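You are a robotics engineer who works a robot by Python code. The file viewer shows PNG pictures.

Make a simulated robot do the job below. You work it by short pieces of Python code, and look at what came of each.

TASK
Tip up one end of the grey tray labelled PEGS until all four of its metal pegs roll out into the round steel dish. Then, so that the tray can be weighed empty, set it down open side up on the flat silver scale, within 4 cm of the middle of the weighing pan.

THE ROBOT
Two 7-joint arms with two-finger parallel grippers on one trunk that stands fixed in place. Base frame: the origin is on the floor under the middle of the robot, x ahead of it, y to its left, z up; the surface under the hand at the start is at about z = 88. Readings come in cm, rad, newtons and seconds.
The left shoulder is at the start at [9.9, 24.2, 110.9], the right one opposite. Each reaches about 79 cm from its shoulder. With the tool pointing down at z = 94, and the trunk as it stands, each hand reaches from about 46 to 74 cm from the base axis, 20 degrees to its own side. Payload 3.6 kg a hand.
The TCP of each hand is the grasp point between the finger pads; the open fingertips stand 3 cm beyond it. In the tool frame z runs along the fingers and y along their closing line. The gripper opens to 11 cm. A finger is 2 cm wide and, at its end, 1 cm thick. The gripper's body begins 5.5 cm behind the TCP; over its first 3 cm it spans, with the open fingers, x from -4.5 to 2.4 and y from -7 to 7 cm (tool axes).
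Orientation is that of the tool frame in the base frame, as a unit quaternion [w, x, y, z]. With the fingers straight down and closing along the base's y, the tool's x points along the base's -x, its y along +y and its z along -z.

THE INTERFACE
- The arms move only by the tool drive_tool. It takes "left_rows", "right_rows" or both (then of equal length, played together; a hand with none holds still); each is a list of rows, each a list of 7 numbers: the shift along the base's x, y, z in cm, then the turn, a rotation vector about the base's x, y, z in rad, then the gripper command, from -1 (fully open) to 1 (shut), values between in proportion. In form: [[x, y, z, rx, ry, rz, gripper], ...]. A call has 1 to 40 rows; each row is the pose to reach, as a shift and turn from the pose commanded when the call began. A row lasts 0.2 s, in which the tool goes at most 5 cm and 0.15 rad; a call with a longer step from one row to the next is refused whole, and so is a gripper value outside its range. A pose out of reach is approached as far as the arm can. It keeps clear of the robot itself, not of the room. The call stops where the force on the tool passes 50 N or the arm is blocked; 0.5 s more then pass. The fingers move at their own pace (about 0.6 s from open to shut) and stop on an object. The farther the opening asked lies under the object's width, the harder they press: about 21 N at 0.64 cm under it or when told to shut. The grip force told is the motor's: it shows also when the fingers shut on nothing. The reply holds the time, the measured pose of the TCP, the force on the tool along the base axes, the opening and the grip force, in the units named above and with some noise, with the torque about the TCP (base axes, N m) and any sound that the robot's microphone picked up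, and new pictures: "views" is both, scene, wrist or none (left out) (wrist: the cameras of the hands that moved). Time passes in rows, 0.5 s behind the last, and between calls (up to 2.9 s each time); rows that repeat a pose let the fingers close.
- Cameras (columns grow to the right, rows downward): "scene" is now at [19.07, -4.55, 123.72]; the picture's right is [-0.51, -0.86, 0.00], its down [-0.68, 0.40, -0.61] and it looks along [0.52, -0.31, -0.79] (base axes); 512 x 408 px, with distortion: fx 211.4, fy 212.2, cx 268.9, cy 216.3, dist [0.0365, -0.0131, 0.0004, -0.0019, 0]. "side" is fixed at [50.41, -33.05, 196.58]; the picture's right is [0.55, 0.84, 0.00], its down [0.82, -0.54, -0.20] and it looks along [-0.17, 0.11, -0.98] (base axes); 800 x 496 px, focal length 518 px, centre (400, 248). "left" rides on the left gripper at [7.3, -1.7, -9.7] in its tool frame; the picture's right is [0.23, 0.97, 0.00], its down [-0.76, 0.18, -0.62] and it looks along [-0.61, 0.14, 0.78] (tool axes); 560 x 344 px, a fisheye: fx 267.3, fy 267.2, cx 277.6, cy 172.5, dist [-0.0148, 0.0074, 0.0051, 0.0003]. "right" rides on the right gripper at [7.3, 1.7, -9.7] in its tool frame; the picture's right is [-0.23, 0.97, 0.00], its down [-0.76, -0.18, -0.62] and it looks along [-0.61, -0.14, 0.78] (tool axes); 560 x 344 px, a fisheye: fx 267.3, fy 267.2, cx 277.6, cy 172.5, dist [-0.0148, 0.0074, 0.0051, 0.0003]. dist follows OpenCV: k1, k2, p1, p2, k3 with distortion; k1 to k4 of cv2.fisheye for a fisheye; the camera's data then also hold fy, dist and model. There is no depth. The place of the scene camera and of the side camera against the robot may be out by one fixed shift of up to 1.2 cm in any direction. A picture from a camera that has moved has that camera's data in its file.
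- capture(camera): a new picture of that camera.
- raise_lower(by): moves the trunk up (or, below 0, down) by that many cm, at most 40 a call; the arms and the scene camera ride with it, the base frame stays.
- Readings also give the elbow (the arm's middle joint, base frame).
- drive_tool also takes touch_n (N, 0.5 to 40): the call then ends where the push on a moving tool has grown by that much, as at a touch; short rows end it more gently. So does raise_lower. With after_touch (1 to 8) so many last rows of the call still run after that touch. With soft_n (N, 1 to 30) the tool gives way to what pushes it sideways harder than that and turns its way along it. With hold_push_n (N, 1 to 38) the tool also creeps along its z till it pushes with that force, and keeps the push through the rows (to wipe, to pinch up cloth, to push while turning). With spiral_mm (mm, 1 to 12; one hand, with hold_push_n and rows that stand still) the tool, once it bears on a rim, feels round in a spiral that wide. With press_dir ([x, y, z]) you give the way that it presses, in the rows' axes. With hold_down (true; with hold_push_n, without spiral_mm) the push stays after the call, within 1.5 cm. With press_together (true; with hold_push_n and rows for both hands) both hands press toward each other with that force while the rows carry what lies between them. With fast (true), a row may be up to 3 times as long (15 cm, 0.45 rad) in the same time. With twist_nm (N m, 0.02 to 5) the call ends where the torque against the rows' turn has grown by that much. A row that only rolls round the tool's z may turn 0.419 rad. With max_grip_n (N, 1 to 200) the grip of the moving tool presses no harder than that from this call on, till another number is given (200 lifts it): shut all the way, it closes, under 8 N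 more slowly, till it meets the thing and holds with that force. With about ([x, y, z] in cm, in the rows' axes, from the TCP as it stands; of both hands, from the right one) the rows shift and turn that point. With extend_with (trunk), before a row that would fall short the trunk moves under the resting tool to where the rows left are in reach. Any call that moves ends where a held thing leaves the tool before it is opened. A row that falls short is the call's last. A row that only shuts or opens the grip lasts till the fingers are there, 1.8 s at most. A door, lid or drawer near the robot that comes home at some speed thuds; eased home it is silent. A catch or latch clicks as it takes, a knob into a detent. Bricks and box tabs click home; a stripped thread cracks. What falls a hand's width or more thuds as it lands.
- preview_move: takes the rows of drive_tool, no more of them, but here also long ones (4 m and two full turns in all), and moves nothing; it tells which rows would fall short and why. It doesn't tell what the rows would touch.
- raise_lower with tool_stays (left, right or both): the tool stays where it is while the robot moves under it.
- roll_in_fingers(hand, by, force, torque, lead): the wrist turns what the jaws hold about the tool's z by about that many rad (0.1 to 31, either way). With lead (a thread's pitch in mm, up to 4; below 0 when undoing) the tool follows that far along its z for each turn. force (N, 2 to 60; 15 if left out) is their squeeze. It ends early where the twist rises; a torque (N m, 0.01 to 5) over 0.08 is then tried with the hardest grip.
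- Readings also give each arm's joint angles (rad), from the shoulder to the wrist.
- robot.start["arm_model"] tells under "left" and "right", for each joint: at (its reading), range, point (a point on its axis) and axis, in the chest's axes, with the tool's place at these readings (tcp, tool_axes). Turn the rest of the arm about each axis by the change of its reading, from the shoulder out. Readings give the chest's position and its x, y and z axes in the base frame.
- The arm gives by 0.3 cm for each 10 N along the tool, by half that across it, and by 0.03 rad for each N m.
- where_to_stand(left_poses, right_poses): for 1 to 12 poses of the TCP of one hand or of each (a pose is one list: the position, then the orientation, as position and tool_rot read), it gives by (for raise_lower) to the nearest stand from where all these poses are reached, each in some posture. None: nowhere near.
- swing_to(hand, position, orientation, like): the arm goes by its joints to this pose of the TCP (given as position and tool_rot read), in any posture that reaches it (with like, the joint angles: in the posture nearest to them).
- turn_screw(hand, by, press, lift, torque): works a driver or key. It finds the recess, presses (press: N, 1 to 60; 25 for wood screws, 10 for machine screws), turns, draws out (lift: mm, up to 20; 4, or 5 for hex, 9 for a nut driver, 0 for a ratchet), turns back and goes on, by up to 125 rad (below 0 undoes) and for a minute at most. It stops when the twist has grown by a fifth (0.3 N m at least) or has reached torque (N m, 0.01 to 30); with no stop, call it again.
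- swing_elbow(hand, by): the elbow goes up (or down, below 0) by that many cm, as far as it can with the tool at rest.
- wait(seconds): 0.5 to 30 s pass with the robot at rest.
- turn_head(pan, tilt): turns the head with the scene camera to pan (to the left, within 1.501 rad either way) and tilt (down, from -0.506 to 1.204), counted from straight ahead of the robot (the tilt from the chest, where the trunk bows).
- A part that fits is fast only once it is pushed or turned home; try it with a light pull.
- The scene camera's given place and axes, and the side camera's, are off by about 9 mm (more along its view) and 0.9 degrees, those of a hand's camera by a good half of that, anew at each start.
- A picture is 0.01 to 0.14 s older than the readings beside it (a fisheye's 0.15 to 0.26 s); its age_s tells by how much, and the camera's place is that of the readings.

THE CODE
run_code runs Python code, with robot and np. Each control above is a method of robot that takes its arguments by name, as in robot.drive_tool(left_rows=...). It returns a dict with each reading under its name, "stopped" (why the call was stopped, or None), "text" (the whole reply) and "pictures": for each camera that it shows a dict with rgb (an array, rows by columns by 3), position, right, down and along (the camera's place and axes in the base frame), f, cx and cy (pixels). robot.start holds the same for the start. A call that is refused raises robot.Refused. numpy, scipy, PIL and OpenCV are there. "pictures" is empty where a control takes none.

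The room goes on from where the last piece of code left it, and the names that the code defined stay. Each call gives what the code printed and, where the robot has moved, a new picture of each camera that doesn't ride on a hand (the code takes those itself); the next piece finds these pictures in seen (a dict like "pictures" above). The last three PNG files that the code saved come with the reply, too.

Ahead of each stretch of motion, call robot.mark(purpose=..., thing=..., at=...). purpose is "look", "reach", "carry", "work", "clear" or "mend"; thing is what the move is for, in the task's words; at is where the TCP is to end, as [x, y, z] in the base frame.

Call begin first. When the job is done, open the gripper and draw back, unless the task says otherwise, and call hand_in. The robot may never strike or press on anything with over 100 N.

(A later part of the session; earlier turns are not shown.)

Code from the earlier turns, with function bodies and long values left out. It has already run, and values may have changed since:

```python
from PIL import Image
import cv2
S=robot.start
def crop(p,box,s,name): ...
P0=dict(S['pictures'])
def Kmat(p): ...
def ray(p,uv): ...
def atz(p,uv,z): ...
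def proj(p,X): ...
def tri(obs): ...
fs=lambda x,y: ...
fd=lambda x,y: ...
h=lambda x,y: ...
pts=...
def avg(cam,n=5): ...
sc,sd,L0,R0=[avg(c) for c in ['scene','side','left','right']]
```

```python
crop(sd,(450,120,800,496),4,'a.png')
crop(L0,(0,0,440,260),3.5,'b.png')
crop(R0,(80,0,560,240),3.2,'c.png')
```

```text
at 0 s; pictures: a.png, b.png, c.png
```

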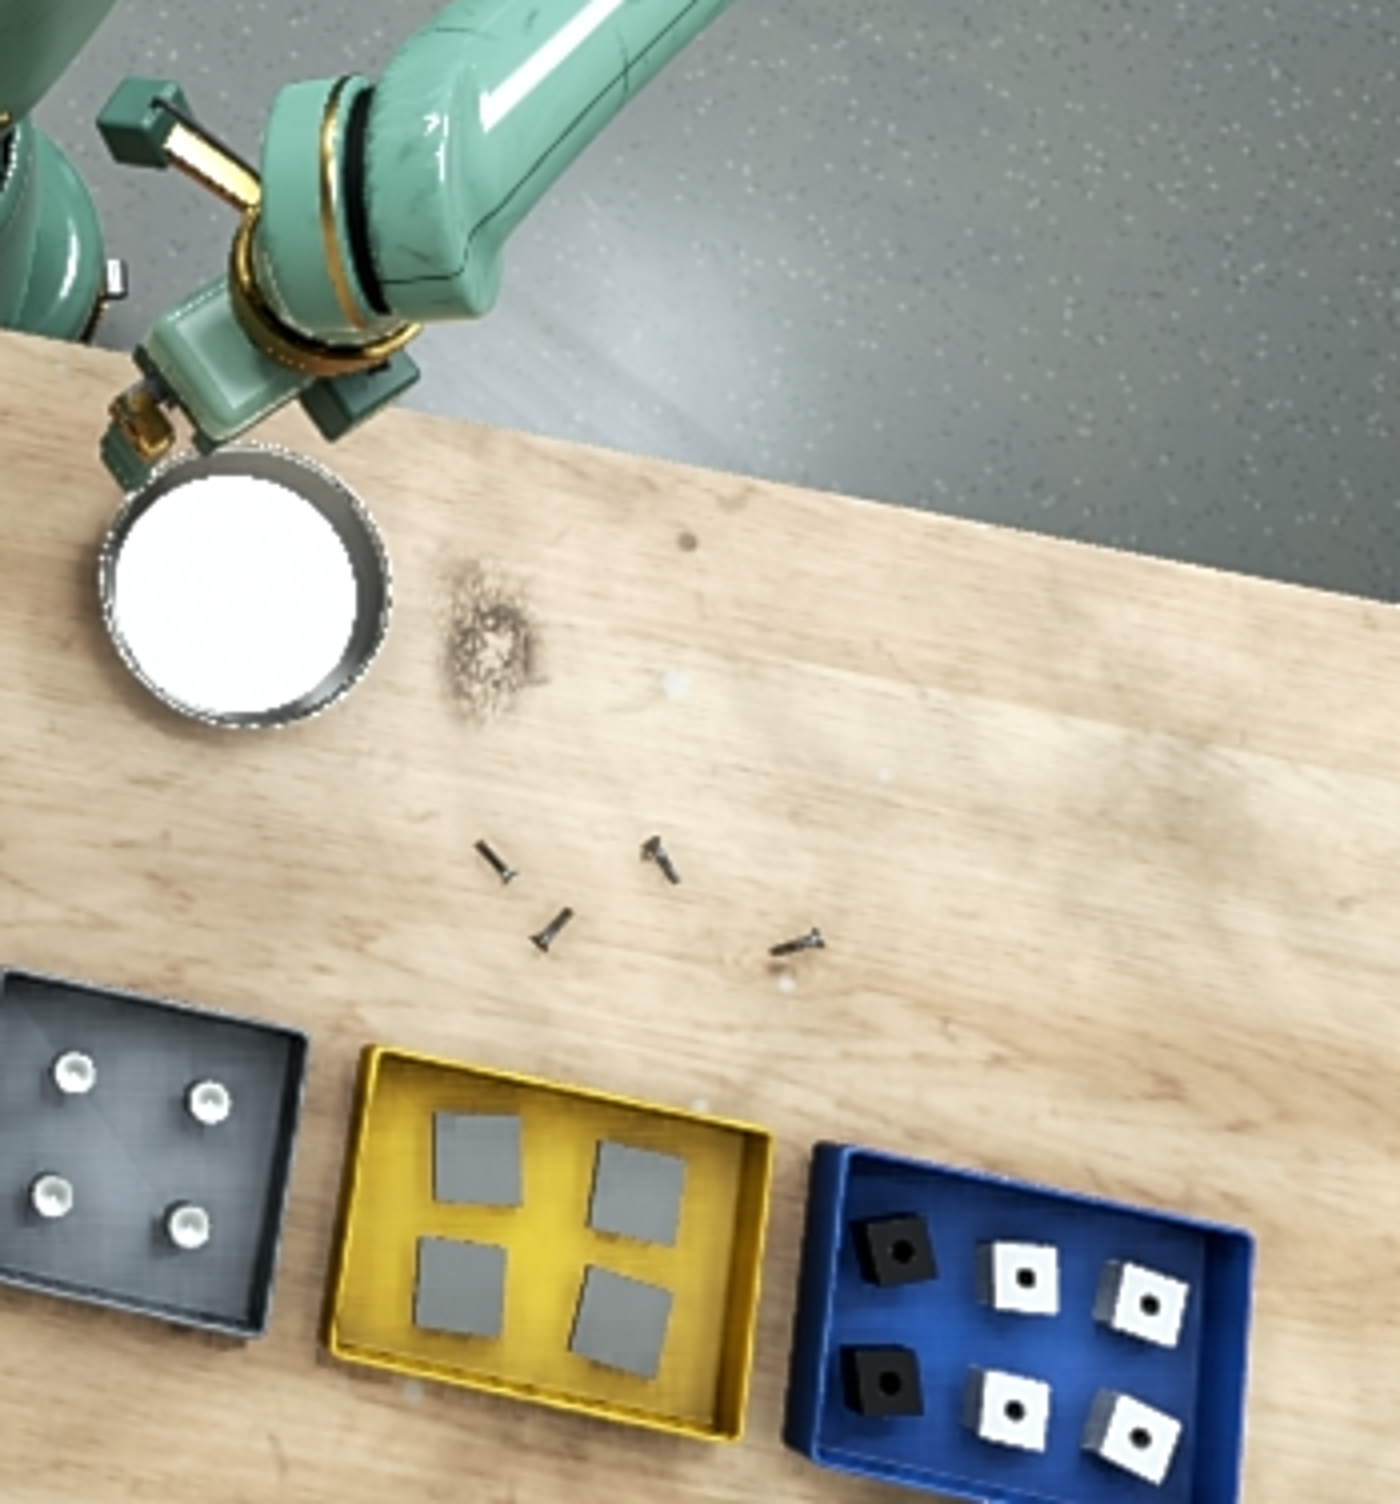

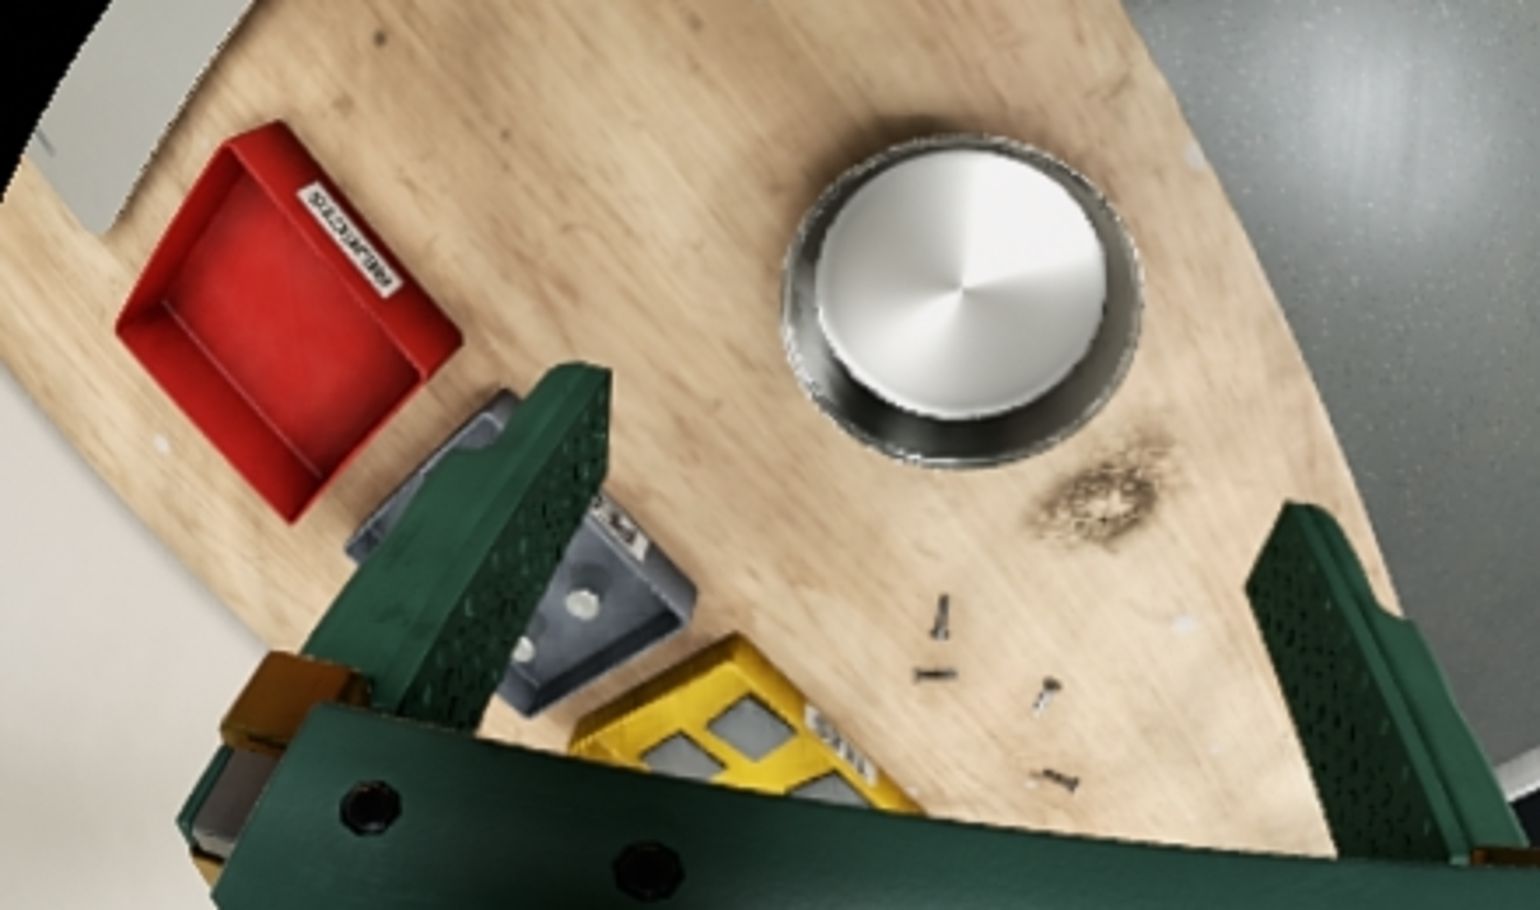

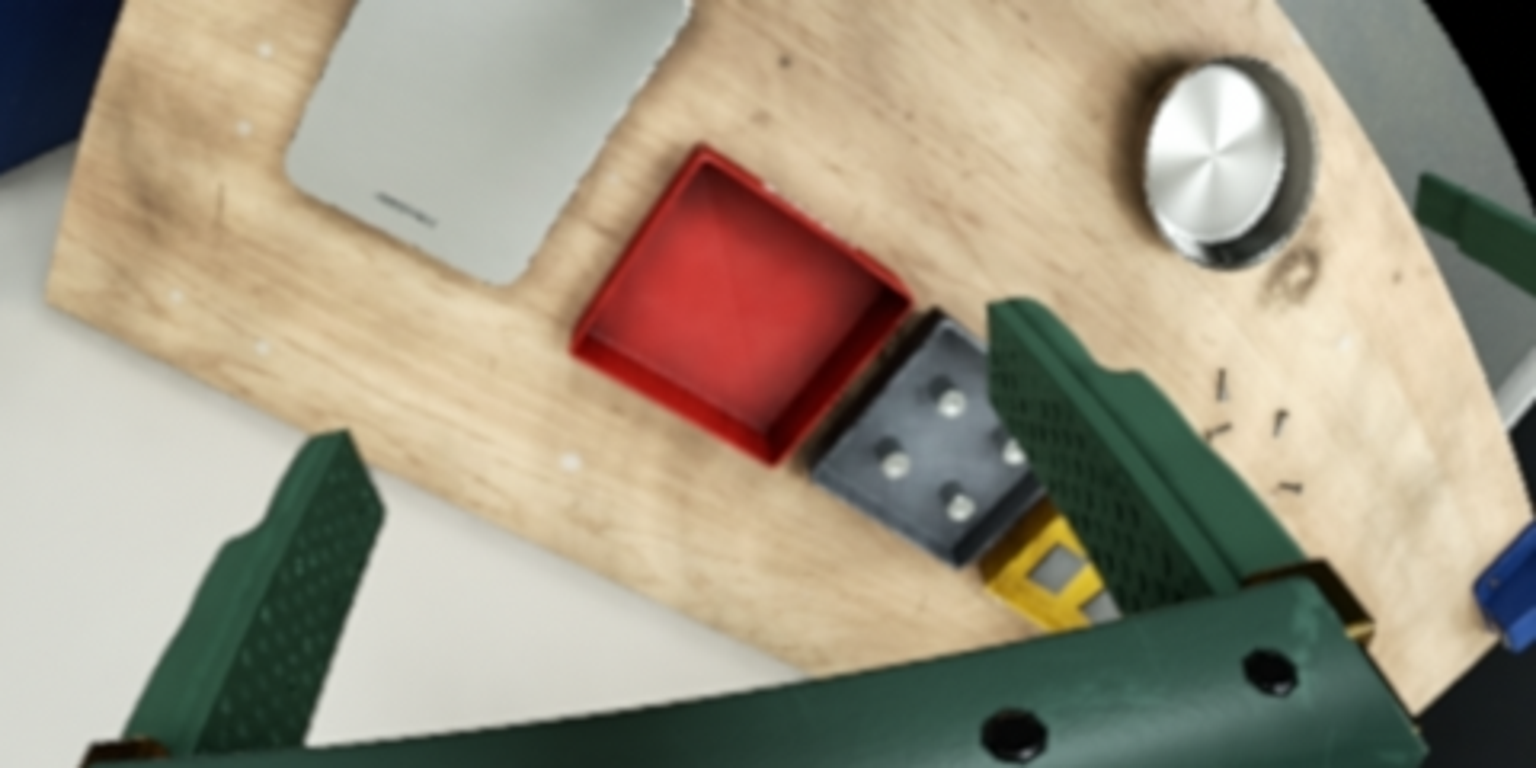

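```python
from scipy.spatial.transform import Rotation as Rot
from scipy.optimize import least_squares
def Q(q): return Rot.from_quat([q[1],q[2],q[3],q[0]]).as_matrix()
def toq(R):
    q=Rot.from_matrix(R).as_quat(); return [q[3],q[0],q[1],q[2]]
def mk(cam,x0,y0,s): return lambda x,y:(cam,(x0+x/s-.5,y0+y/s-.5))
A=mk('sc',0,0,5);B=mk('sc',256,90,5);C=mk('sd',130,130,4);D=mk('sd',450,120,4);E=mk('L0',0,0,3.5);F=mk('R0',80,0,3.2)
G=mk('sc',195,115,10);H=mk('sd',425,350,8)
views={'sc':(sc,'scene'),'sd':(sd,'side'),'L0':(L0,'left'),'R0':(R0,'right')}
# name:(height over table or None, obs)
lm={
's1':(0,[B(372,583),C(975,723),E(380,38),F(785,62)]),
's2':(0,[B(352,209),C(913,1352),E(161,444),F(571,461)]),
's3':(0,[B(745,235),C(439,1308),F(263,347)]),
's4':(0,[B(883,257),C(299,1262),F(177,296)]),
's5':(0,[B(925,400),C(381,993),F(244,127)]),
's6':(0,[B(964,470),C(395,888),F(265,49)]),
's7':(0,[B(110,1030),C(1193,349)]),
's8':(0,[B(921,1053),C(693,358)]),
's9':(0,[A(488,1068),D(676,684),E(1184,626),F(1346,343)]),
's10':(0,[A(351,1217),D(687,541),F(1397,277)]),
'corner':(0,[B(1063,229),C(59,1330),F(47,300)]),
'sr1':(0.25,[A(793,920),D(495,861),E(942,617),F(1221,384)]),
'sr2':(0.25,[A(763,874),D(554,927),E(936,674),F(1218,431)]),
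'sr3':(0.25,[A(617,916),D(662,863),E(1045,697),F(1280,423)]),
'sr4':(0.25,[A(531,853),D(797,945),E(1058,778),F(1290,487)]),
'dishc':(None,[A(982,1165),D(236,593),E(963,289),F(1214,157)]),
'logo':(None,[B(691,342),C(608,1038),F(407,209)]),
'pegNL':(None,[G(337,336),H(619,365),E(583,604)]),
'pegNR':(None,[G(578,374),H(350,305),F(952,403)]),
'pegFL':(None,[G(410,213),H(578,612),F(960,507)]),
'pegFR':(None,[G(638,247),H(305,551),F(895,463)]),
'nearL':(None,[G(127,404),H(812,229),E(688,621)]),
'nearR':(None,[G(705,493),H(201,97),F(938,315),E(500,402)]),
'farL':(None,[G(328,115),H(724,830),F(959,567),E(528,715)]),
'farR':(None,[G(825,189),H(96,694),F(812,471),E(347,549)]),
'redNL':(None,[B(111,360),C(1214,912),F(911,304),E(424,385)]),
'redNR':(None,[B(437,413),C(914,851),F(702,149),E(230,143)]),
'redFL':(None,[B(169,204),C(1157,1215),F(775,463),E(291,521)]),
'redFR':(None,[B(452,241),C(849,1145),F(573,351),E(118,331)]),
}
TL=(np.array(S['left_position']),Q(S['left_tool_rot'])); TR=(np.array(S['right_position']),Q(S['right_tool_rot']))
# fingertip inner corners: (T, sx, y, obs)
tips=[(TL,1,-5.5,E(611,369)),(TL,-1,-5.5,E(608,472)),(TL,1,5.5,E(1287,501)),(TL,-1,5.5,E(1246,586)),
      (TR,1,-5.52,F(348,429)),(TR,-1,-5.52,F(386,513)),(TR,1,5.52,F(989,304)),(TR,-1,5.52,F(991,405))]
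for T,sx,y,(v,uv) in tips: print(v,np.array(uv),proj(views[v][0],T[0]+T[1]@[sx,y,3]))
for sx in (1,-1):
  for y in (-5.5,5.5): print(sx,y,(proj(sc,TL[0]+TL[1]@[sx,y,3])+.5)*5,((proj(R0,TL[0]+TL[1]@[sx,y,3])+.5)-[80,0])*3.2)
tips+=[(TL,1,-5.5,A(1092,527)),(TL,-1,-5.5,A(1055,487))]
cams=['scene','side','left','right']
def corr(p,c):
    M=np.stack([p['right'],p['down'],p['along']],1); U,_,Vt=np.linalg.svd(M); M=U@Vt
    q=dict(p); q['position']=p['position']+M@c[:3]; M2=M@Rot.from_rotvec(c[3:]).as_matrix()
    q['right'],q['down'],q['along']=M2.T; return q
def bundle(verbose=True):
    names=list(lm); X0=np.array([tri([(views[v][0],uv) for v,uv in lm[n][1]])[0] for n in names])
    def res(x):
        cc={c:x[6*i:6*i+6] for i,c in enumerate(cams)}; zt=x[24]; ft=x[25:28]; X=x[28:].reshape(-1,3)
        V={k:corr(p,cc[c]) for k,(p,c) in views.items()}; r=[]
        for n,Xi in zip(names,X):
            hh,ob=lm[n]
            for v,uv in ob: r+=list((proj(V[v],Xi)[0]-uv)/0.6)
            if hh is not None: r.append((Xi[2]-zt-hh)/0.05)
        for T,sx,y,(v,uv) in tips: r+=list((proj(V[v],T[0]+T[1]@[ft[0]+sx*ft[1],y,ft[2]])[0]-uv)/1.5)
        for c in cams:
            k=1 if c in('scene','side') else .45
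            r+=list(cc[c][:3]/(0.8*k))+list(cc[c][3:]/(0.012*(1 if k==1 else .6)))
        r+=[(zt-88)/0.5,ft[0]/.1,(ft[1]-1)/.2,(ft[2]-3)/.25]
        return np.array(r)
    x0=np.r_[np.zeros(24),88,0,1,3,X0.ravel()]
    o=least_squares(res,x0,loss='soft_l1',x_scale='jac'); x=o.x
    CC={c:x[6*i:6*i+6] for i,c in enumerate(cams)}; PT=dict(zip(names,x[28:].reshape(-1,3)))
    if verbose:
        print('rms',np.sqrt(np.mean(o.fun**2)),'max',np.abs(o.fun).max(),'zt',x[24],'tip',x[25:28])
        for c in cams: print(c,CC[c][:3],np.degrees(CC[c][3:]))
        for n in names:
            if lm[n][0] is None: print(n,PT[n])
    return CC,PT,x[24]
CC,PT,ZT=bundle()
```

```text
L0 [174.07 104.93] [[181.81 103.97]]
L0 [173.21 134.36] [[180.46 135.13]]
L0 [367.21 142.64] [[372.81 143.29]]
L0 [355.5  166.93] [[359.78 169.47]]
R0 [188.25 133.56] [[181.27 141.3 ]]
R0 [200.12 159.81] [[194.42 167.78]]
R0 [388.56  94.5 ] [[374.52 101.37]]
R0 [389.19 126.06] [[375.88 132.93]]
1 -5.5 [[1107.22  445.58]] [[1418.76  174.62]]
1 5.5 [[427.86 596.11]] [[1566.99  178.08]]
-1 -5.5 [[1066.68  406.03]] [[1412.15  223.18]]
-1 5.5 [[419.24 539.79]] [[1558.46  220.36]]
rms 0.7494581967586073 max 7.691076350889243 zt 87.56001803376623 tip [0.02 0.94 2.97]
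scene [ 0.45 -1.01 -1.09] [-0.21  0.24  0.25]
side [-0.09 -0.12 -1.04] [ 0.28 -0.47  0.01]
left [ 0.2  -0.1   0.09] [-0.59  0.57  0.37]
right [-0.51  0.33  0.5 ] [-0.15 -0.21 -0.32]
dishc [47.01 -4.34 88.44]
logo [ 42.06 -57.36  89.38]
pegNL [ 67.27 -20.96  90.34]
pegNR [ 62.41 -25.76  90.4 ]
pegFL [ 71.5  -25.21  90.32]
pegFR [ 66.63 -30.04  90.33]
nearL [ 67.24 -14.98  90.3 ]
nearR [ 56.28 -25.97  89.15]
farL [ 77.52 -25.24  90.26]
farR [ 66.53 -36.17  90.28]
redNL [ 53.93 -28.49  91.97]
redNR [ 42.78 -39.4   91.73]
redFL [ 63.96 -38.7   91.82]
redFR [ 53.02 -49.55  91.92]
at 0 s; pictures: none, as the robot has not moved
```

```python
lm['nearR']=(None,[G(705,493),H(201,97)])
CC,PT,ZT=bundle()
V={k:corr(p,CC[c]) for k,(p,c) in views.items()}
az=lambda o,z:atz(V[o[0]],o[1],z)
I=mk('L0',200,20,7);J=mk('sc',345,135,8);K_=mk('sd',225,270,6)
rim=[A(755,1180),A(1000,973),A(1160,1100),A(900,1302),A(800,1075),A(880,1005),A(1100,1010),A(1120,1205),A(1030,1275),A(800,1260),
     D(99,585),D(392,590),D(250,728),D(350,690),D(345,480),D(140,685),I(160,480),I(888,440),I(500,800),I(530,125),I(780,690),I(260,690),I(260,240),I(790,230)]
def fitc(obs,z0):
    o=least_squares(lambda x:[np.linalg.norm(az(o,x[2])[:2]-x[:2])-x[3] for o in obs],[47,-4,z0,7.5]); return o.x,np.abs(o.fun).max()
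print('rim',fitc(rim,92))
fl=[A(819,1190),A(1010,1040),A(1141,1140),A(880,1085),D(115,595),D(357,595),D(236,475),D(236,712),I(232,430),I(812,420),I(520,160),I(530,700)]
print('floor',fitc(fl,88))
for z in (89.4,):
    print('scale',[az(o,z) for o in [J(127,120),J(668,192),J(822,722),J(127,592),J(682,622),J(460,590)]])
    print('scale side',[az(o,z) for o in [K_(88,725),K_(572,830),K_(708,240)]])
print('tray bottom',[az(o,ZT) for o in [G(152,495),G(700,585)]])
print('sponge',[az(o,90) for o in [B(290,690),B(528,772),B(492,925),B(235,825)]])
print('oilcan',az(C(530,268),ZT),az(C(470,205),102),az(C(443,400),108),az(C(452,95),104))
print('edge',az(C(410,119),ZT),az(D(10,330),ZT),az(D(1390,603),ZT),'back',az(C(59,1330),ZT),az(C(600,1458),ZT))
print('yellow',[az(o,90.5) for o in [D(368,1047),D(773,1130),D(742,1442),D(328,1355)]])
u=(PT['nearL']-PT['nearR']+PT['farL']-PT['farR'])/2; v=(PT['farL']-PT['nearL']+PT['farR']-PT['nearR'])/2
print(u,np.linalg.norm(u),np.degrees(np.arctan2(u[1],u[0])),v,np.linalg.norm(v),np.degrees(np.arctan2(v[1],v[0])))
# hand camera housing and back block of the left hand
for n,o,zs in [('cam',D(100,128),(128,130)),('cam',D(130,77),(128,131)),('cam',D(178,85),(128,131)),('cam',D(115,162),(127,130)),('blk',D(333,440),(125,128)),('blk',D(420,378),(125,128))]:
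    print(n,[TL[1].T@(az(o,z)-TL[0]) for z in zs])
```

```text
rms 0.5608782768481143 max 3.5299119460118553 zt 87.58623500387031 tip [0.02 0.94 2.97]
scene [ 0.46 -1.01 -1.09] [-0.2   0.23  0.25]
side [-0.08 -0.14 -1.01] [ 0.27 -0.47  0.01]
left [ 0.2 -0.1  0.1] [-0.59  0.57  0.38]
right [-0.51  0.33  0.5 ] [-0.15 -0.21 -0.32]
dishc [47.   -4.34 88.46]
logo [ 42.06 -57.34  89.42]
pegNL [ 67.25 -20.96  90.36]
pegNR [ 62.39 -25.76  90.42]
pegFL [ 71.47 -25.21  90.35]
pegFR [ 66.61 -30.03  90.36]
nearL [ 67.22 -14.97  90.32]
nearR [ 56.13 -26.03  90.72]
farL [ 77.5  -25.24  90.28]
farR [ 66.52 -36.17  90.3 ]
redNL [ 53.93 -28.49  91.98]
redNR [ 42.78 -39.39  91.73]
redFL [ 63.94 -38.69  91.84]
redFR [ 53.01 -49.53  91.93]
rim (array([46.92, -4.45, 91.52,  7.53]), np.float64(0.2931175293663424))
floor (array([46.98, -4.43, 88.74,  6.39]), np.float64(0.07954517649498083))
scale [array([ 49.21, -52.58,  89.4 ]), array([ 37.21, -64.78,  89.4 ]), array([ 21.88, -49.09,  89.4 ]), array([ 33.93, -37.17,  89.4 ]), array([ 25.69, -48.99,  89.4 ]), array([ 29.4 , -44.91,  89.4 ])]
scale side [array([ 37.59, -64.67,  89.4 ]), array([ 49.43, -52.78,  89.4 ]), array([ 35.24, -38.58,  89.4 ])]
tray bottom [array([ 67.06, -14.92,  87.59]), array([ 56.34, -25.97,  87.59])]
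sponge [array([ 34.9 , -24.98,  90.  ]), array([ 27.35, -30.39,  90.  ]), array([ 23.65, -24.89,  90.  ]), array([ 31.2 , -19.53,  90.  ])]
oilcan [  3.94 -40.38  87.59] [  5.66 -40.27 102.  ] [ 15.75 -45.38 108.  ] [  1.28 -38.08 104.  ]
edge [ -7.39 -41.64  87.59] [28.18 -5.92 87.59] [81.21 46.95 87.59] back [ 39.02 -87.99  87.59] [ 58.98 -68.3   87.59]
yellow [array([ 69.37, -12.82,  90.5 ]), array([83.54,  1.54, 90.5 ]), array([94.03, -8.77, 90.5 ]), array([ 79.98, -23.06,  90.5 ])]
[11.03 10.99 -0.21] 15.575398255901494 44.88274569434079 [ 10.33 -10.2   -0.23] 14.520139414429732 -44.639539468316826
cam [array([ 8.85, -2.9 , -9.88]), array([  8.32,  -3.59, -11.88])]
cam [array([ 9.85, -0.89, -9.87]), array([  9.01,  -2.01, -12.87])]
cam [array([ 8.66,  0.37, -9.87]), array([  7.87,  -0.81, -12.87])]
cam [array([ 7.75, -2.85, -8.88]), array([  7.01,  -3.87, -11.88])]
blk [array([-4.75, -1.72, -6.87]), array([-4.95, -2.76, -9.88])]
blk [array([-4.61,  2.27, -6.87]), array([-4.82,  1.07, -9.87])]
at 0 s; pictures: none, as the robot has not moved
```

```python
U=np.array([1,1,0])/2**.5; Vv=np.array([1,-1,0])/2**.5; Z=np.array([0,0,1.])
rv=lambda a,d:Rot.from_rotvec(np.array(a,float)*np.radians(d)).as_matrix()
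al=np.radians(33)
zt=np.sin(al)*U-np.cos(al)*Z; xt=-np.cos(al)*U-np.sin(al)*Z
Rg=np.stack([xt,np.cross(zt,xt),zt],1)
wall=np.array([61.8,-20.45,0])
Pg=wall-U*1.2+Z*(ZT+0.55+3*np.cos(al)+np.sin(al))
lipT=Rg.T@(PT['farL']-Pg)
print(Pg,lipT)
def pour(psi,th,lip):
    R=rv(Z,psi)@rv([0,1,0],th)@Rg; return np.array(lip)-R@lipT,R
def rows(cur,poses,g):
    gs=g if hasattr(g,'__len__') else [g]*len(poses)
    return [[*map(float,p-cur[0]),*map(float,Rot.from_matrix(R@cur[1].T).as_rotvec()),float(gg)] for (p,R),gg in zip(poses,gs)]
AM=S['arm_model']; Cp=np.array(S['chest position']); Ca=np.array(S['chest axes']).T
def fk(q,hand='right'):
    m=AM[hand]; R=np.eye(3); t=np.zeros(3); pts=[]
    for i in range(7):
        p=np.array(m['point'][i]); a=np.array(m['axis'][i]); pts.append(Cp+Ca@(R@p+t))
        Ri=Rot.from_rotvec(a/np.linalg.norm(a)*(q[i]-m['at'][i])).as_matrix()
        t=t+R@(p-Ri@p); R=R@Ri
    return Cp+Ca@(R@np.array(m['tcp'])+t),Ca@R@np.array(m['tool_axes']).T,pts
def ik(P,R,q0,hand='right'):
    rg=np.array(AM[hand]['range'])
    def f(q):
        p,r,_=fk(q,hand); return np.r_[p-P,30*Rot.from_matrix(r@R.T).as_rotvec(),0.3*(q-q0)]
    o=least_squares(f,np.clip(q0,rg[:,0]+.031,rg[:,1]-.031),bounds=(rg[:,0]+.03,rg[:,1]-.03)); return o.x,np.linalg.norm(o.fun[:6])
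def interp(a,b,n):
    d=Rot.from_matrix(b[1]@a[1].T).as_rotvec()
    return [(a[0]+(b[0]-a[0])*s,Rot.from_rotvec(d*s).as_matrix()@a[1]) for s in np.arange(1,n+1)/n]
path=interp(TR,(Pg+Z*9,Rg),6)+[(Pg,Rg),(Pg+Z*7,Rg)]
path+=interp(path[-1],pour(-50,0,[47,-4.4,96]),4)
path+=[pour(-50,t,[47,-4.4,93]) for t in range(20,141,20)]
q=np.array(S['right_joint angles'])
for P,R in path:
    q,e=ik(P,R,q); pt=fk(q)[2]; print(P,q,round(e,2),'el',pt[3],'wr',pt[5])
r=robot.preview_move(right_rows=rows(TR,path,0),left_rows=[[0,min(45,8*(i+1)),4,0,0,0,-1] for i in range(len(path))]); print(r)
```

```text
[ 60.95 -21.3   91.2 ] [ -6.98 -14.49   5.63]
[ 42.68 -38.24 125.04] [ 2.45 -0.37  1.34  1.49 -0.83 -2.83 -0.16] 0.43 el [ 33.43 -15.54 129.79] wr [ 41.16 -39.52 144.06]
[ 46.33 -34.85 120.07] [ 2.33 -0.37  1.35  1.52 -0.62 -2.83 -0.22] 3.2 el [ 35.54 -15.55 126.82] wr [ 44.54 -40.03 139.4 ]
[ 49.99 -31.46 115.1 ] [ 2.2  -0.37  1.37  1.51 -0.38 -2.83 -0.25] 5.47 el [ 37.4  -15.56 123.33] wr [ 48.37 -40.01 134.31]
[ 53.64 -28.08 110.13] [ 2.03 -0.37  1.34  1.46 -0.1  -2.83 -0.25] 7.09 el [ 39.04 -15.54 118.73] wr [ 52.7  -39.03 128.74]
[ 57.3  -24.69 105.17] [ 1.7  -0.37  1.05  1.39  0.41 -2.83 -0.1 ] 7.45 el [ 39.95 -15.25 109.57] wr [ 57.32 -34.85 121.94]
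[ 60.95 -21.3  100.2 ] [ 1.24 -0.37  0.56  1.61  1.03 -2.83  0.16] 3.43 el [ 36.46 -14.34  97.45] wr [ 55.44 -28.02 114.52]
[ 60.95 -21.3   91.2 ] [ 1.03 -0.36  0.53  1.7   1.05 -2.74  0.06] 0.0 el [ 33.15 -14.71  92.12] wr [ 53.64 -28.62 107.14]
[ 60.95 -21.3   98.2 ] [ 1.19 -0.37  0.55  1.65  1.05 -2.83  0.16] 2.6 el [ 35.69 -14.31  96.04] wr [ 54.86 -28.08 112.81]
[ 55.56 -13.27  97.88] [ 0.86 -0.37  0.07  1.98  1.17 -2.83  0.71] 2.7 el [ 29.72 -13.1   89.31] wr [ 47.22 -18.17 111.82]
[50.17 -5.25 97.56] [ 0.7  -0.37 -0.34  2.13  1.04 -2.83  1.17] 2.55 el [ 25.65 -12.    86.72] wr [ 40.54  -8.59 111.32]
[44.77  2.78 97.24] [ 0.64 -0.37 -0.72  2.1   0.88 -2.83  1.64] 3.77 el [ 23.45 -11.11  85.87] wr [ 34.55   0.78 109.82]
[39.38 10.81 96.92] [ 0.68 -0.37 -1.03  1.95  0.87 -2.83  2.15] 7.02 el [ 23.82 -10.58  86.36] wr [ 29.67   8.77 107.09]
[40.22  9.8  99.52] [ 1.54 -0.08 -1.18  1.93  2.04 -2.54  2.93] 0.01 el [ 40.11 -18.97 104.17] wr [ 33.71   6.19 116.99]
[ 42.25   7.39 104.34] [ 1.43  0.   -0.86  1.92  2.13 -2.45  2.77] 0.0 el [ 39.77 -22.05 101.51] wr [ 39.63  -0.87 121.25]
[ 45.21   3.86 107.79] [ 1.32  0.05 -0.57  1.84  2.25 -2.36  2.63] 0.0 el [ 38.87 -24.24  98.82] wr [ 46.13  -8.61 122.09]
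[ 48.75  -0.36 109.46] [ 1.22  0.08 -0.33  1.7   2.38 -2.3   2.5 ] 0.0 el [ 37.69 -25.64  96.39] wr [ 52.42 -16.11 119.43]
[ 52.44  -4.76 109.14] [ 1.14  0.08 -0.15  1.5   2.53 -2.25  2.38] 0.0 el [ 36.46 -26.39  94.34] wr [ 57.74 -22.46 113.57]
[ 55.85  -8.82 106.87] [ 1.08  0.08 -0.02  1.26  2.68 -2.23  2.29] 0.0 el [ 35.35 -26.58  92.72] wr [ 61.46 -26.89 105.24]
[ 58.54 -12.03 102.93] [ 1.04  0.02  0.15  0.99  2.83 -2.32  2.29] 0.01 el [ 34.64 -25.26  91.65] wr [ 63.12 -28.87  95.43]
{'stopped': None, 'text': 'left hand would fall short: row 4, 5, 6, 7, 8, 9, 10, 11, 12, 13, 14, 15, 16, 17, 18, 19 (row 4: joint 7 at its end (1 is at the shoulder); short by 4.0 cm and 0.017 rad; another posture of the arm reaches the last pose; with extend_with the robot looks for a place from which the rows are in reach)\nright hand would fall short: row 9, 10, 11, 12, 13, 14, 15, 16, 17, 18, 19 (row 9: joint 2, 3 at its end (1 is at the shoulder); short by 9.5 cm and 0.209 rad; another posture of the arm reaches the last pose; with extend_with the robot looks for a place from which the rows are in reach)', 'left hand would fall short': 'row 4, 5, 6, 7, 8, 9, 10, 11, 12, 13, 14, 15, 16, 17, 18, 19 (row 4: joint 7 at its end (1 is at the shoulder); short by 4.0 cm and 0.017 rad; another posture of the arm reaches the last pose; with extend_with the robot looks for a place from which the rows are in reach)', 'right hand would fall short': 'row 9, 10, 11, 12, 13, 14, 15, 16, 17, 18, 19 (row 9: joint 2, 3 at its end (1 is at the shoulder); short by 9.5 cm and 0.209 rad; another posture of the arm reaches the last pose; with extend_with the robot looks for a place from which the rows are in reach)', 'pictures': {}}
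at 0 s; pictures: scene, side
```

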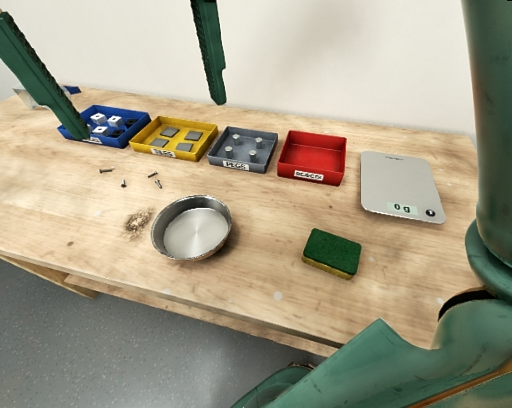

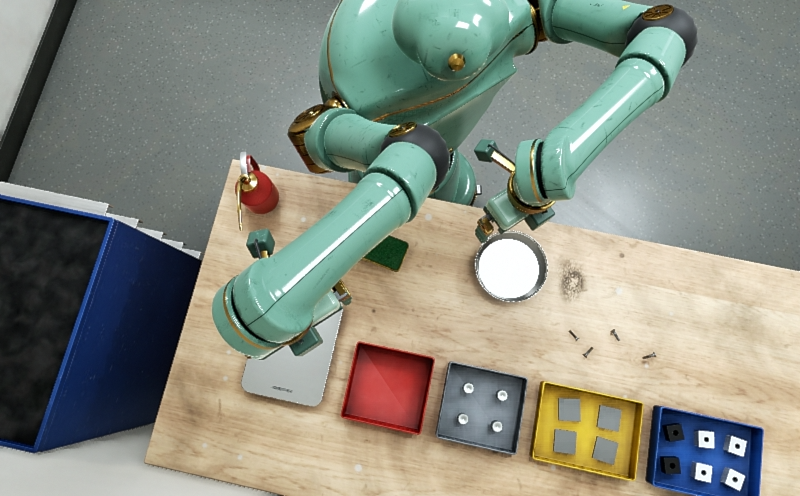

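```python
RG=np.array(AM['right']['range']); SH=fk(S['right_joint angles'])[2][1]
wrap=lambda q:(q+np.pi)%(2*np.pi)-np.pi
def swivel(pt):
    a=pt[5]-SH; a/=np.linalg.norm(a); d=-Z+a*a[2]; d/=np.linalg.norm(d); o=np.cross(a,Z); o/=np.linalg.norm(o)
    e=pt[3]-SH; return np.arctan2(e@o,e@d)
def iks(P,R,sw,q0):
    def f(q):
        p,r,pt=fk(q); return np.r_[p-P,30*Rot.from_matrix(r@R.T).as_rotvec(),20*wrap(swivel(pt)-sw)]
    o=least_squares(f,q0,method='lm',max_nfev=300); return wrap(o.x),np.linalg.norm(o.fun)
cT=Rg.T@((PT['nearL']+PT['farR'])/2*[1,1,0]+Z*ZT-Pg)
SCc=np.array([35.6,-50.9,89.4])
def place(psi,dz=0):
    R=rv(Z,psi)@Rg; return SCc+Vv*1.5+Z*dz-R@cT,R
keys=[('pre',(Pg+Z*9,Rg)),('grasp',(Pg,Rg)),('mid',interp((Pg+Z*7,Rg),pour(-50,0,[47,-4.4,96]),2)[0]),('p0',pour(-50,0,[47,-4.4,96]))]+[('p%d'%t,pour(-50,t,[47,-4.4,93])) for t in (30,60,90,120,140)]+[('sc-90',place(-90)),('sc0',place(0))]
for sg in (-1,1):
  for sw in (60,90,115):
    print('sign',sg,'sw',sw)
    q=np.array([1.7,.5,-1.5,1.4,2.5 if sg<0 else 0,2*sg,1])
    for n,(P,R) in keys:
        best=None
        for k in range(8):
            q0=q.copy()
            if k: q0[[4,6]]=np.random.uniform(-3,3,2); q0[5]=2*sg; q0[:4]=[1.7,.7,-1.5,1.6]
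            q1,e=iks(P,R,np.radians(sw),q0)
            if e<.01 and q1[5]*sg>0 and q1[3]>0.3: best=q1;break
        if best is None: print('  ',n,'none'); continue
        q=best; pt=fk(q)[2]; print('  ',n,q,'margin %.2f'%np.min(np.minimum(q-RG[:,0],RG[:,1]-q)),'el',pt[3].round(0),'wr',pt[5].round(0))
```

```text
sign -1 sw 60
   pre [ 1.4   0.77 -0.83  1.69  1.88 -1.77  0.52] margin 0.82 el [ 33. -44. 104.] wr [ 54. -29. 116.]
   grasp [ 1.18  0.76 -0.8   1.7   1.68 -1.59  0.39] margin 0.81 el [ 31. -44.  99.] wr [ 54. -29. 107.]
   mid [ 1.37  0.41 -1.03  2.13  1.68 -2.29  1.84] margin 0.38 el [ 38. -34. 100.] wr [ 40.  -9. 113.]
   p0 none
   p30 [ 1.54 -0.   -1.06  1.94  2.04 -2.37  2.79] margin 0.21 el [ 41. -22. 104.] wr [ 37.   3. 120.]
   p60 [ 1.59  0.33 -0.95  1.84  2.19 -1.74  2.31] margin 0.67 el [ 40. -32. 106.] wr [ 46.  -9. 122.]
   p90 [ 1.5   0.54 -0.93  1.61  2.62 -1.48  1.85] margin 0.24 el [ 37. -38. 104.] wr [ 55. -19. 117.]
   p120 [ 1.34  0.56 -0.93  1.26 -3.12 -1.59  1.59] margin -0.26 el [ 36. -39. 100.] wr [ 61. -27. 105.]
   p140 [ 1.24  0.48 -0.94  0.99 -2.76 -1.8   1.58] margin 0.10 el [ 35. -37.  97.] wr [ 63. -29.  95.]
   sc-90 [ 0.11  1.07  0.31  2.38  1.65 -2.42  2.11] margin 0.13 el [ 11. -52.  96.] wr [ 34. -39. 109.]
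   sc0 [-0.58  0.86  1.18  2.15  2.36 -1.98 -0.13] margin 0.36 el [ -3. -50.  97.] wr [ 23. -55. 109.]
sign -1 sw 90
   pre [ 1.93  0.9  -1.59  1.69  2.01 -1.26  0.35] margin 0.82 el [ 31. -47. 114.] wr [ 54. -29. 116.]
   grasp [ 1.7   0.91 -1.56  1.7   1.8  -1.1   0.31] margin 0.81 el [ 31. -47. 109.] wr [ 54. -29. 107.]
   mid [ 1.84  0.54 -1.53  2.13  1.61 -1.71  1.8 ] margin 0.38 el [ 38. -38. 112.] wr [ 40.  -9. 113.]
   p0 [ 1.82 -0.2  -1.53  1.85  2.04 -2.43  2.98] margin 0.02 el [ 40. -15. 112.] wr [ 29.  12. 113.]
   p30 [ 1.93  0.13 -1.41  1.94  1.97 -1.72  2.55] margin 0.45 el [ 41. -26. 116.] wr [ 37.   3. 120.]
   p60 [ 1.99  0.48 -1.45  1.84  2.32 -1.21  1.99] margin 0.54 el [ 38. -36. 117.] wr [ 46.  -9. 122.]
   p90 [ 1.91  0.66 -1.55  1.61  3.01 -1.17  1.41] margin -0.15 el [ 36. -41. 114.] wr [ 55. -19. 117.]
   p120 [ 1.68  0.66 -1.56  1.26 -2.65 -1.51  1.23] margin 0.21 el [ 36. -41. 108.] wr [ 61. -27. 105.]
   p140 [ 1.5   0.56 -1.54  0.99 -2.27 -1.82  1.33] margin 0.59 el [ 37. -38. 103.] wr [ 63. -29.  95.]
   sc-90 [ 2.13  1.67 -1.97  2.38  1.51 -1.84  2.11] margin 0.13 el [ 10. -56. 110.] wr [ 34. -39. 109.]
   sc0 [ 1.85  2.17 -1.67  2.15  2.35 -1.37 -0.51] margin 0.36 el [ -5. -52. 110.] wr [ 23. -55. 109.]
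sign -1 sw 115
   pre [ 2.38  0.8  -2.24  1.69  2.23 -0.87  0.12] margin 0.33 el [ 31. -45. 122.] wr [ 54. -29. 116.]
   grasp [ 2.16  0.81 -2.21  1.7   1.99 -0.7   0.15] margin 0.35 el [ 32. -45. 118.] wr [ 54. -29. 107.]
   mid [ 2.25  0.47 -1.97  2.13  1.57 -1.25  1.79] margin 0.38 el [ 37. -36. 123.] wr [ 40.  -9. 113.]
   p0 [ 2.17 -0.22 -1.74  1.85  1.98 -1.89  2.77] margin 0.18 el [ 38. -15. 121.] wr [ 29.  12. 113.]
   p30 [ 2.28  0.14 -1.73  1.94  2.02 -1.25  2.37] margin 0.54 el [ 38. -26. 125.] wr [ 37.   3. 120.]
   p60 [ 2.36  0.44 -1.9   1.84  2.64 -0.86  1.61] margin 0.22 el [ 35. -35. 126.] wr [ 46.  -9. 122.]
   p90 [ 2.27  0.59 -2.08  1.61 -2.78 -1.09  1.  ] margin 0.09 el [ 35. -39. 122.] wr [ 55. -19. 117.]
   p120 [ 1.97  0.59 -2.1   1.26 -2.2  -1.6   1.  ] margin 0.47 el [ 37. -40. 114.] wr [ 61. -27. 105.]
   p140 [ 1.72  0.51 -2.05  0.99 -1.82 -1.96  1.21] margin 0.52 el [ 38. -37. 108.] wr [ 63. -29.  95.]
   sc-90 [ 0.29  1.92 -0.34  2.38  1.4  -1.39  2.16] margin 0.13 el [ 12. -54. 121.] wr [ 34. -39. 109.]
   sc0 [ 1.2   2.2  -1.36  2.15  2.54 -0.96 -0.89] margin 0.33 el [ -3. -51. 120.] wr [ 23. -55. 109.]
sign 1 sw 60
   pre [ 1.4   0.77 -0.83  1.69 -2.36  1.77  2.56] margin 0.44 el [ 33. -44. 104.] wr [ 54. -29. 116.]
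   grasp [ 1.18  0.76 -0.8   1.7  -2.41  1.59  2.58] margin 0.42 el [ 31. -44.  99.] wr [ 54. -29. 107.]
   mid [ 1.37  0.41 -1.03  2.13 -3.13  2.29 -2.96] margin -0.26 el [ 38. -34. 100.] wr [ 40.  -9. 113.]
   p0 none
   p30 [ 1.54 -0.   -1.06  1.94 -2.88  2.37 -2.13] margin -0.02 el [ 41. -22. 104.] wr [ 37.   3. 120.]
   p60 [ 1.59  0.33 -0.95  1.84 -2.03  1.74 -1.91] margin 0.67 el [ 40. -32. 106.] wr [ 46.  -9. 122.]
   p90 [ 1.5   0.54 -0.93  1.61 -1.37  1.48 -2.15] margin 0.85 el [ 37. -38. 104.] wr [ 55. -19. 117.]
   p120 [ 1.34  0.56 -0.93  1.26 -0.93  1.59 -2.5 ] margin 0.50 el [ 36. -39. 100.] wr [ 61. -27. 105.]
   p140 [ 1.24  0.48 -0.95  0.99 -0.74  1.8  -2.69] margin 0.31 el [ 35. -37.  97.] wr [ 63. -29.  95.]
   sc-90 [ 0.11  1.07  0.31  2.38  2.94  2.42 -2.88] margin -0.08 el [ 11. -52.  96.] wr [ 34. -39. 109.]
   sc0 [-0.58  0.86  1.18  2.15 -2.08  1.98  1.71] margin 0.36 el [ -3. -50.  97.] wr [ 23. -55. 109.]
sign 1 sw 90
   pre [-1.22  2.24  1.55  1.69 -1.83  1.26  2.8 ] margin -0.06 el [ 31. -47. 114.] wr [ 54. -29. 116.]
   grasp [-1.44  2.23  1.58  1.7  -1.94  1.1   2.85] margin -0.29 el [ 31. -47. 109.] wr [ 54. -29. 107.]
   mid [-1.3   2.61  1.61  2.13 -2.57  1.71 -2.38] margin -0.15 el [ 38. -38. 112.] wr [ 40.  -9. 113.]
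   p0 [-1.32 -2.94  1.61  1.85 -2.97  2.43 -2.02] margin -2.54 el [ 40. -15. 112.] wr [ 29.  12. 113.]
   p30 [-1.21  3.01  1.73  1.94 -2.23  1.73 -1.65] margin -0.44 el [ 41. -26. 116.] wr [ 37.   3. 120.]
   p60 [-1.15  2.66  1.69  1.84 -1.48  1.21 -1.82] margin -0.10 el [ 38. -36. 117.] wr [ 46.  -9. 122.]
   p90 [-1.23  2.48  1.59  1.61 -0.77  1.17 -2.37] margin -0.08 el [ 36. -41. 114.] wr [ 55. -19. 117.]
   p120 [-1.46  2.49  1.58  1.26 -0.39  1.51 -2.79] margin -0.31 el [ 36. -41. 108.] wr [ 61. -27. 105.]
   p140 [-1.64  2.58  1.6   0.99 -0.28  1.82 -2.96] margin -0.49 el [ 37. -38. 103.] wr [ 63. -29.  95.]
   sc-90 [-1.01  1.48  1.17  2.38 -2.79  1.84 -2.19] margin 0.07 el [ 10. -56. 110.] wr [ 34. -39. 109.]
   sc0 [-1.29  0.97  1.48  2.15 -1.57  1.37  1.85] margin -0.14 el [ -5. -52. 110.] wr [ 23. -55. 109.]
sign 1 sw 115
   pre [-0.77  2.34  0.91  1.69 -1.36  0.87  2.81] margin 0.19 el [ 31. -45. 122.] wr [ 54. -29. 116.]
   grasp [-0.98  2.33  0.93  1.7  -1.52  0.7   2.93] margin 0.07 el [ 32. -45. 118.] wr [ 54. -29. 107.]
   mid [-0.89  2.67  1.17  2.13 -2.26  1.25 -2.04] margin -0.11 el [ 37. -36. 123.] wr [ 40.  -9. 113.]
   p0 [-0.97 -2.92  1.41  1.85 -2.37  1.89 -1.57] margin -2.52 el [ 38. -15. 121.] wr [ 29.  12. 113.]
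   p30 [-0.86  3.01  1.42  1.94 -1.82  1.25 -1.46] margin -0.44 el [ 38. -26. 125.] wr [ 37.   3. 120.]
   p60 [-0.78  2.7   1.24  1.84 -0.95  0.86 -1.98] margin -0.13 el [ 35. -35. 126.] wr [ 46.  -9. 122.]
   p90 [-0.87  2.55  1.06  1.61 -0.22  1.09 -2.73] margin 0.01 el [ 35. -39. 122.] wr [ 55. -19. 117.]
   p120 [-1.17  2.55  1.04  1.26 -0.01  1.6  -3.09] margin -0.09 el [ 37. -40. 114.] wr [ 61. -27. 105.]
   p140 [-1.42  2.63  1.09  0.99  0.04  1.96  3.07] margin -0.27 el [ 38. -37. 108.] wr [ 63. -29.  95.]
   sc-90 [-2.85  1.22  2.8   2.38 -2.53  1.39 -1.77] margin -1.70 el [ 12. -54. 121.] wr [ 34. -39. 109.]
   sc0 [-1.94  0.95  1.78  2.15 -1.11  0.96  1.74] margin -0.79 el [ -3. -51. 120.] wr [ 23. -55. 109.]
at 0 s; pictures: none, as the robot has not moved
```

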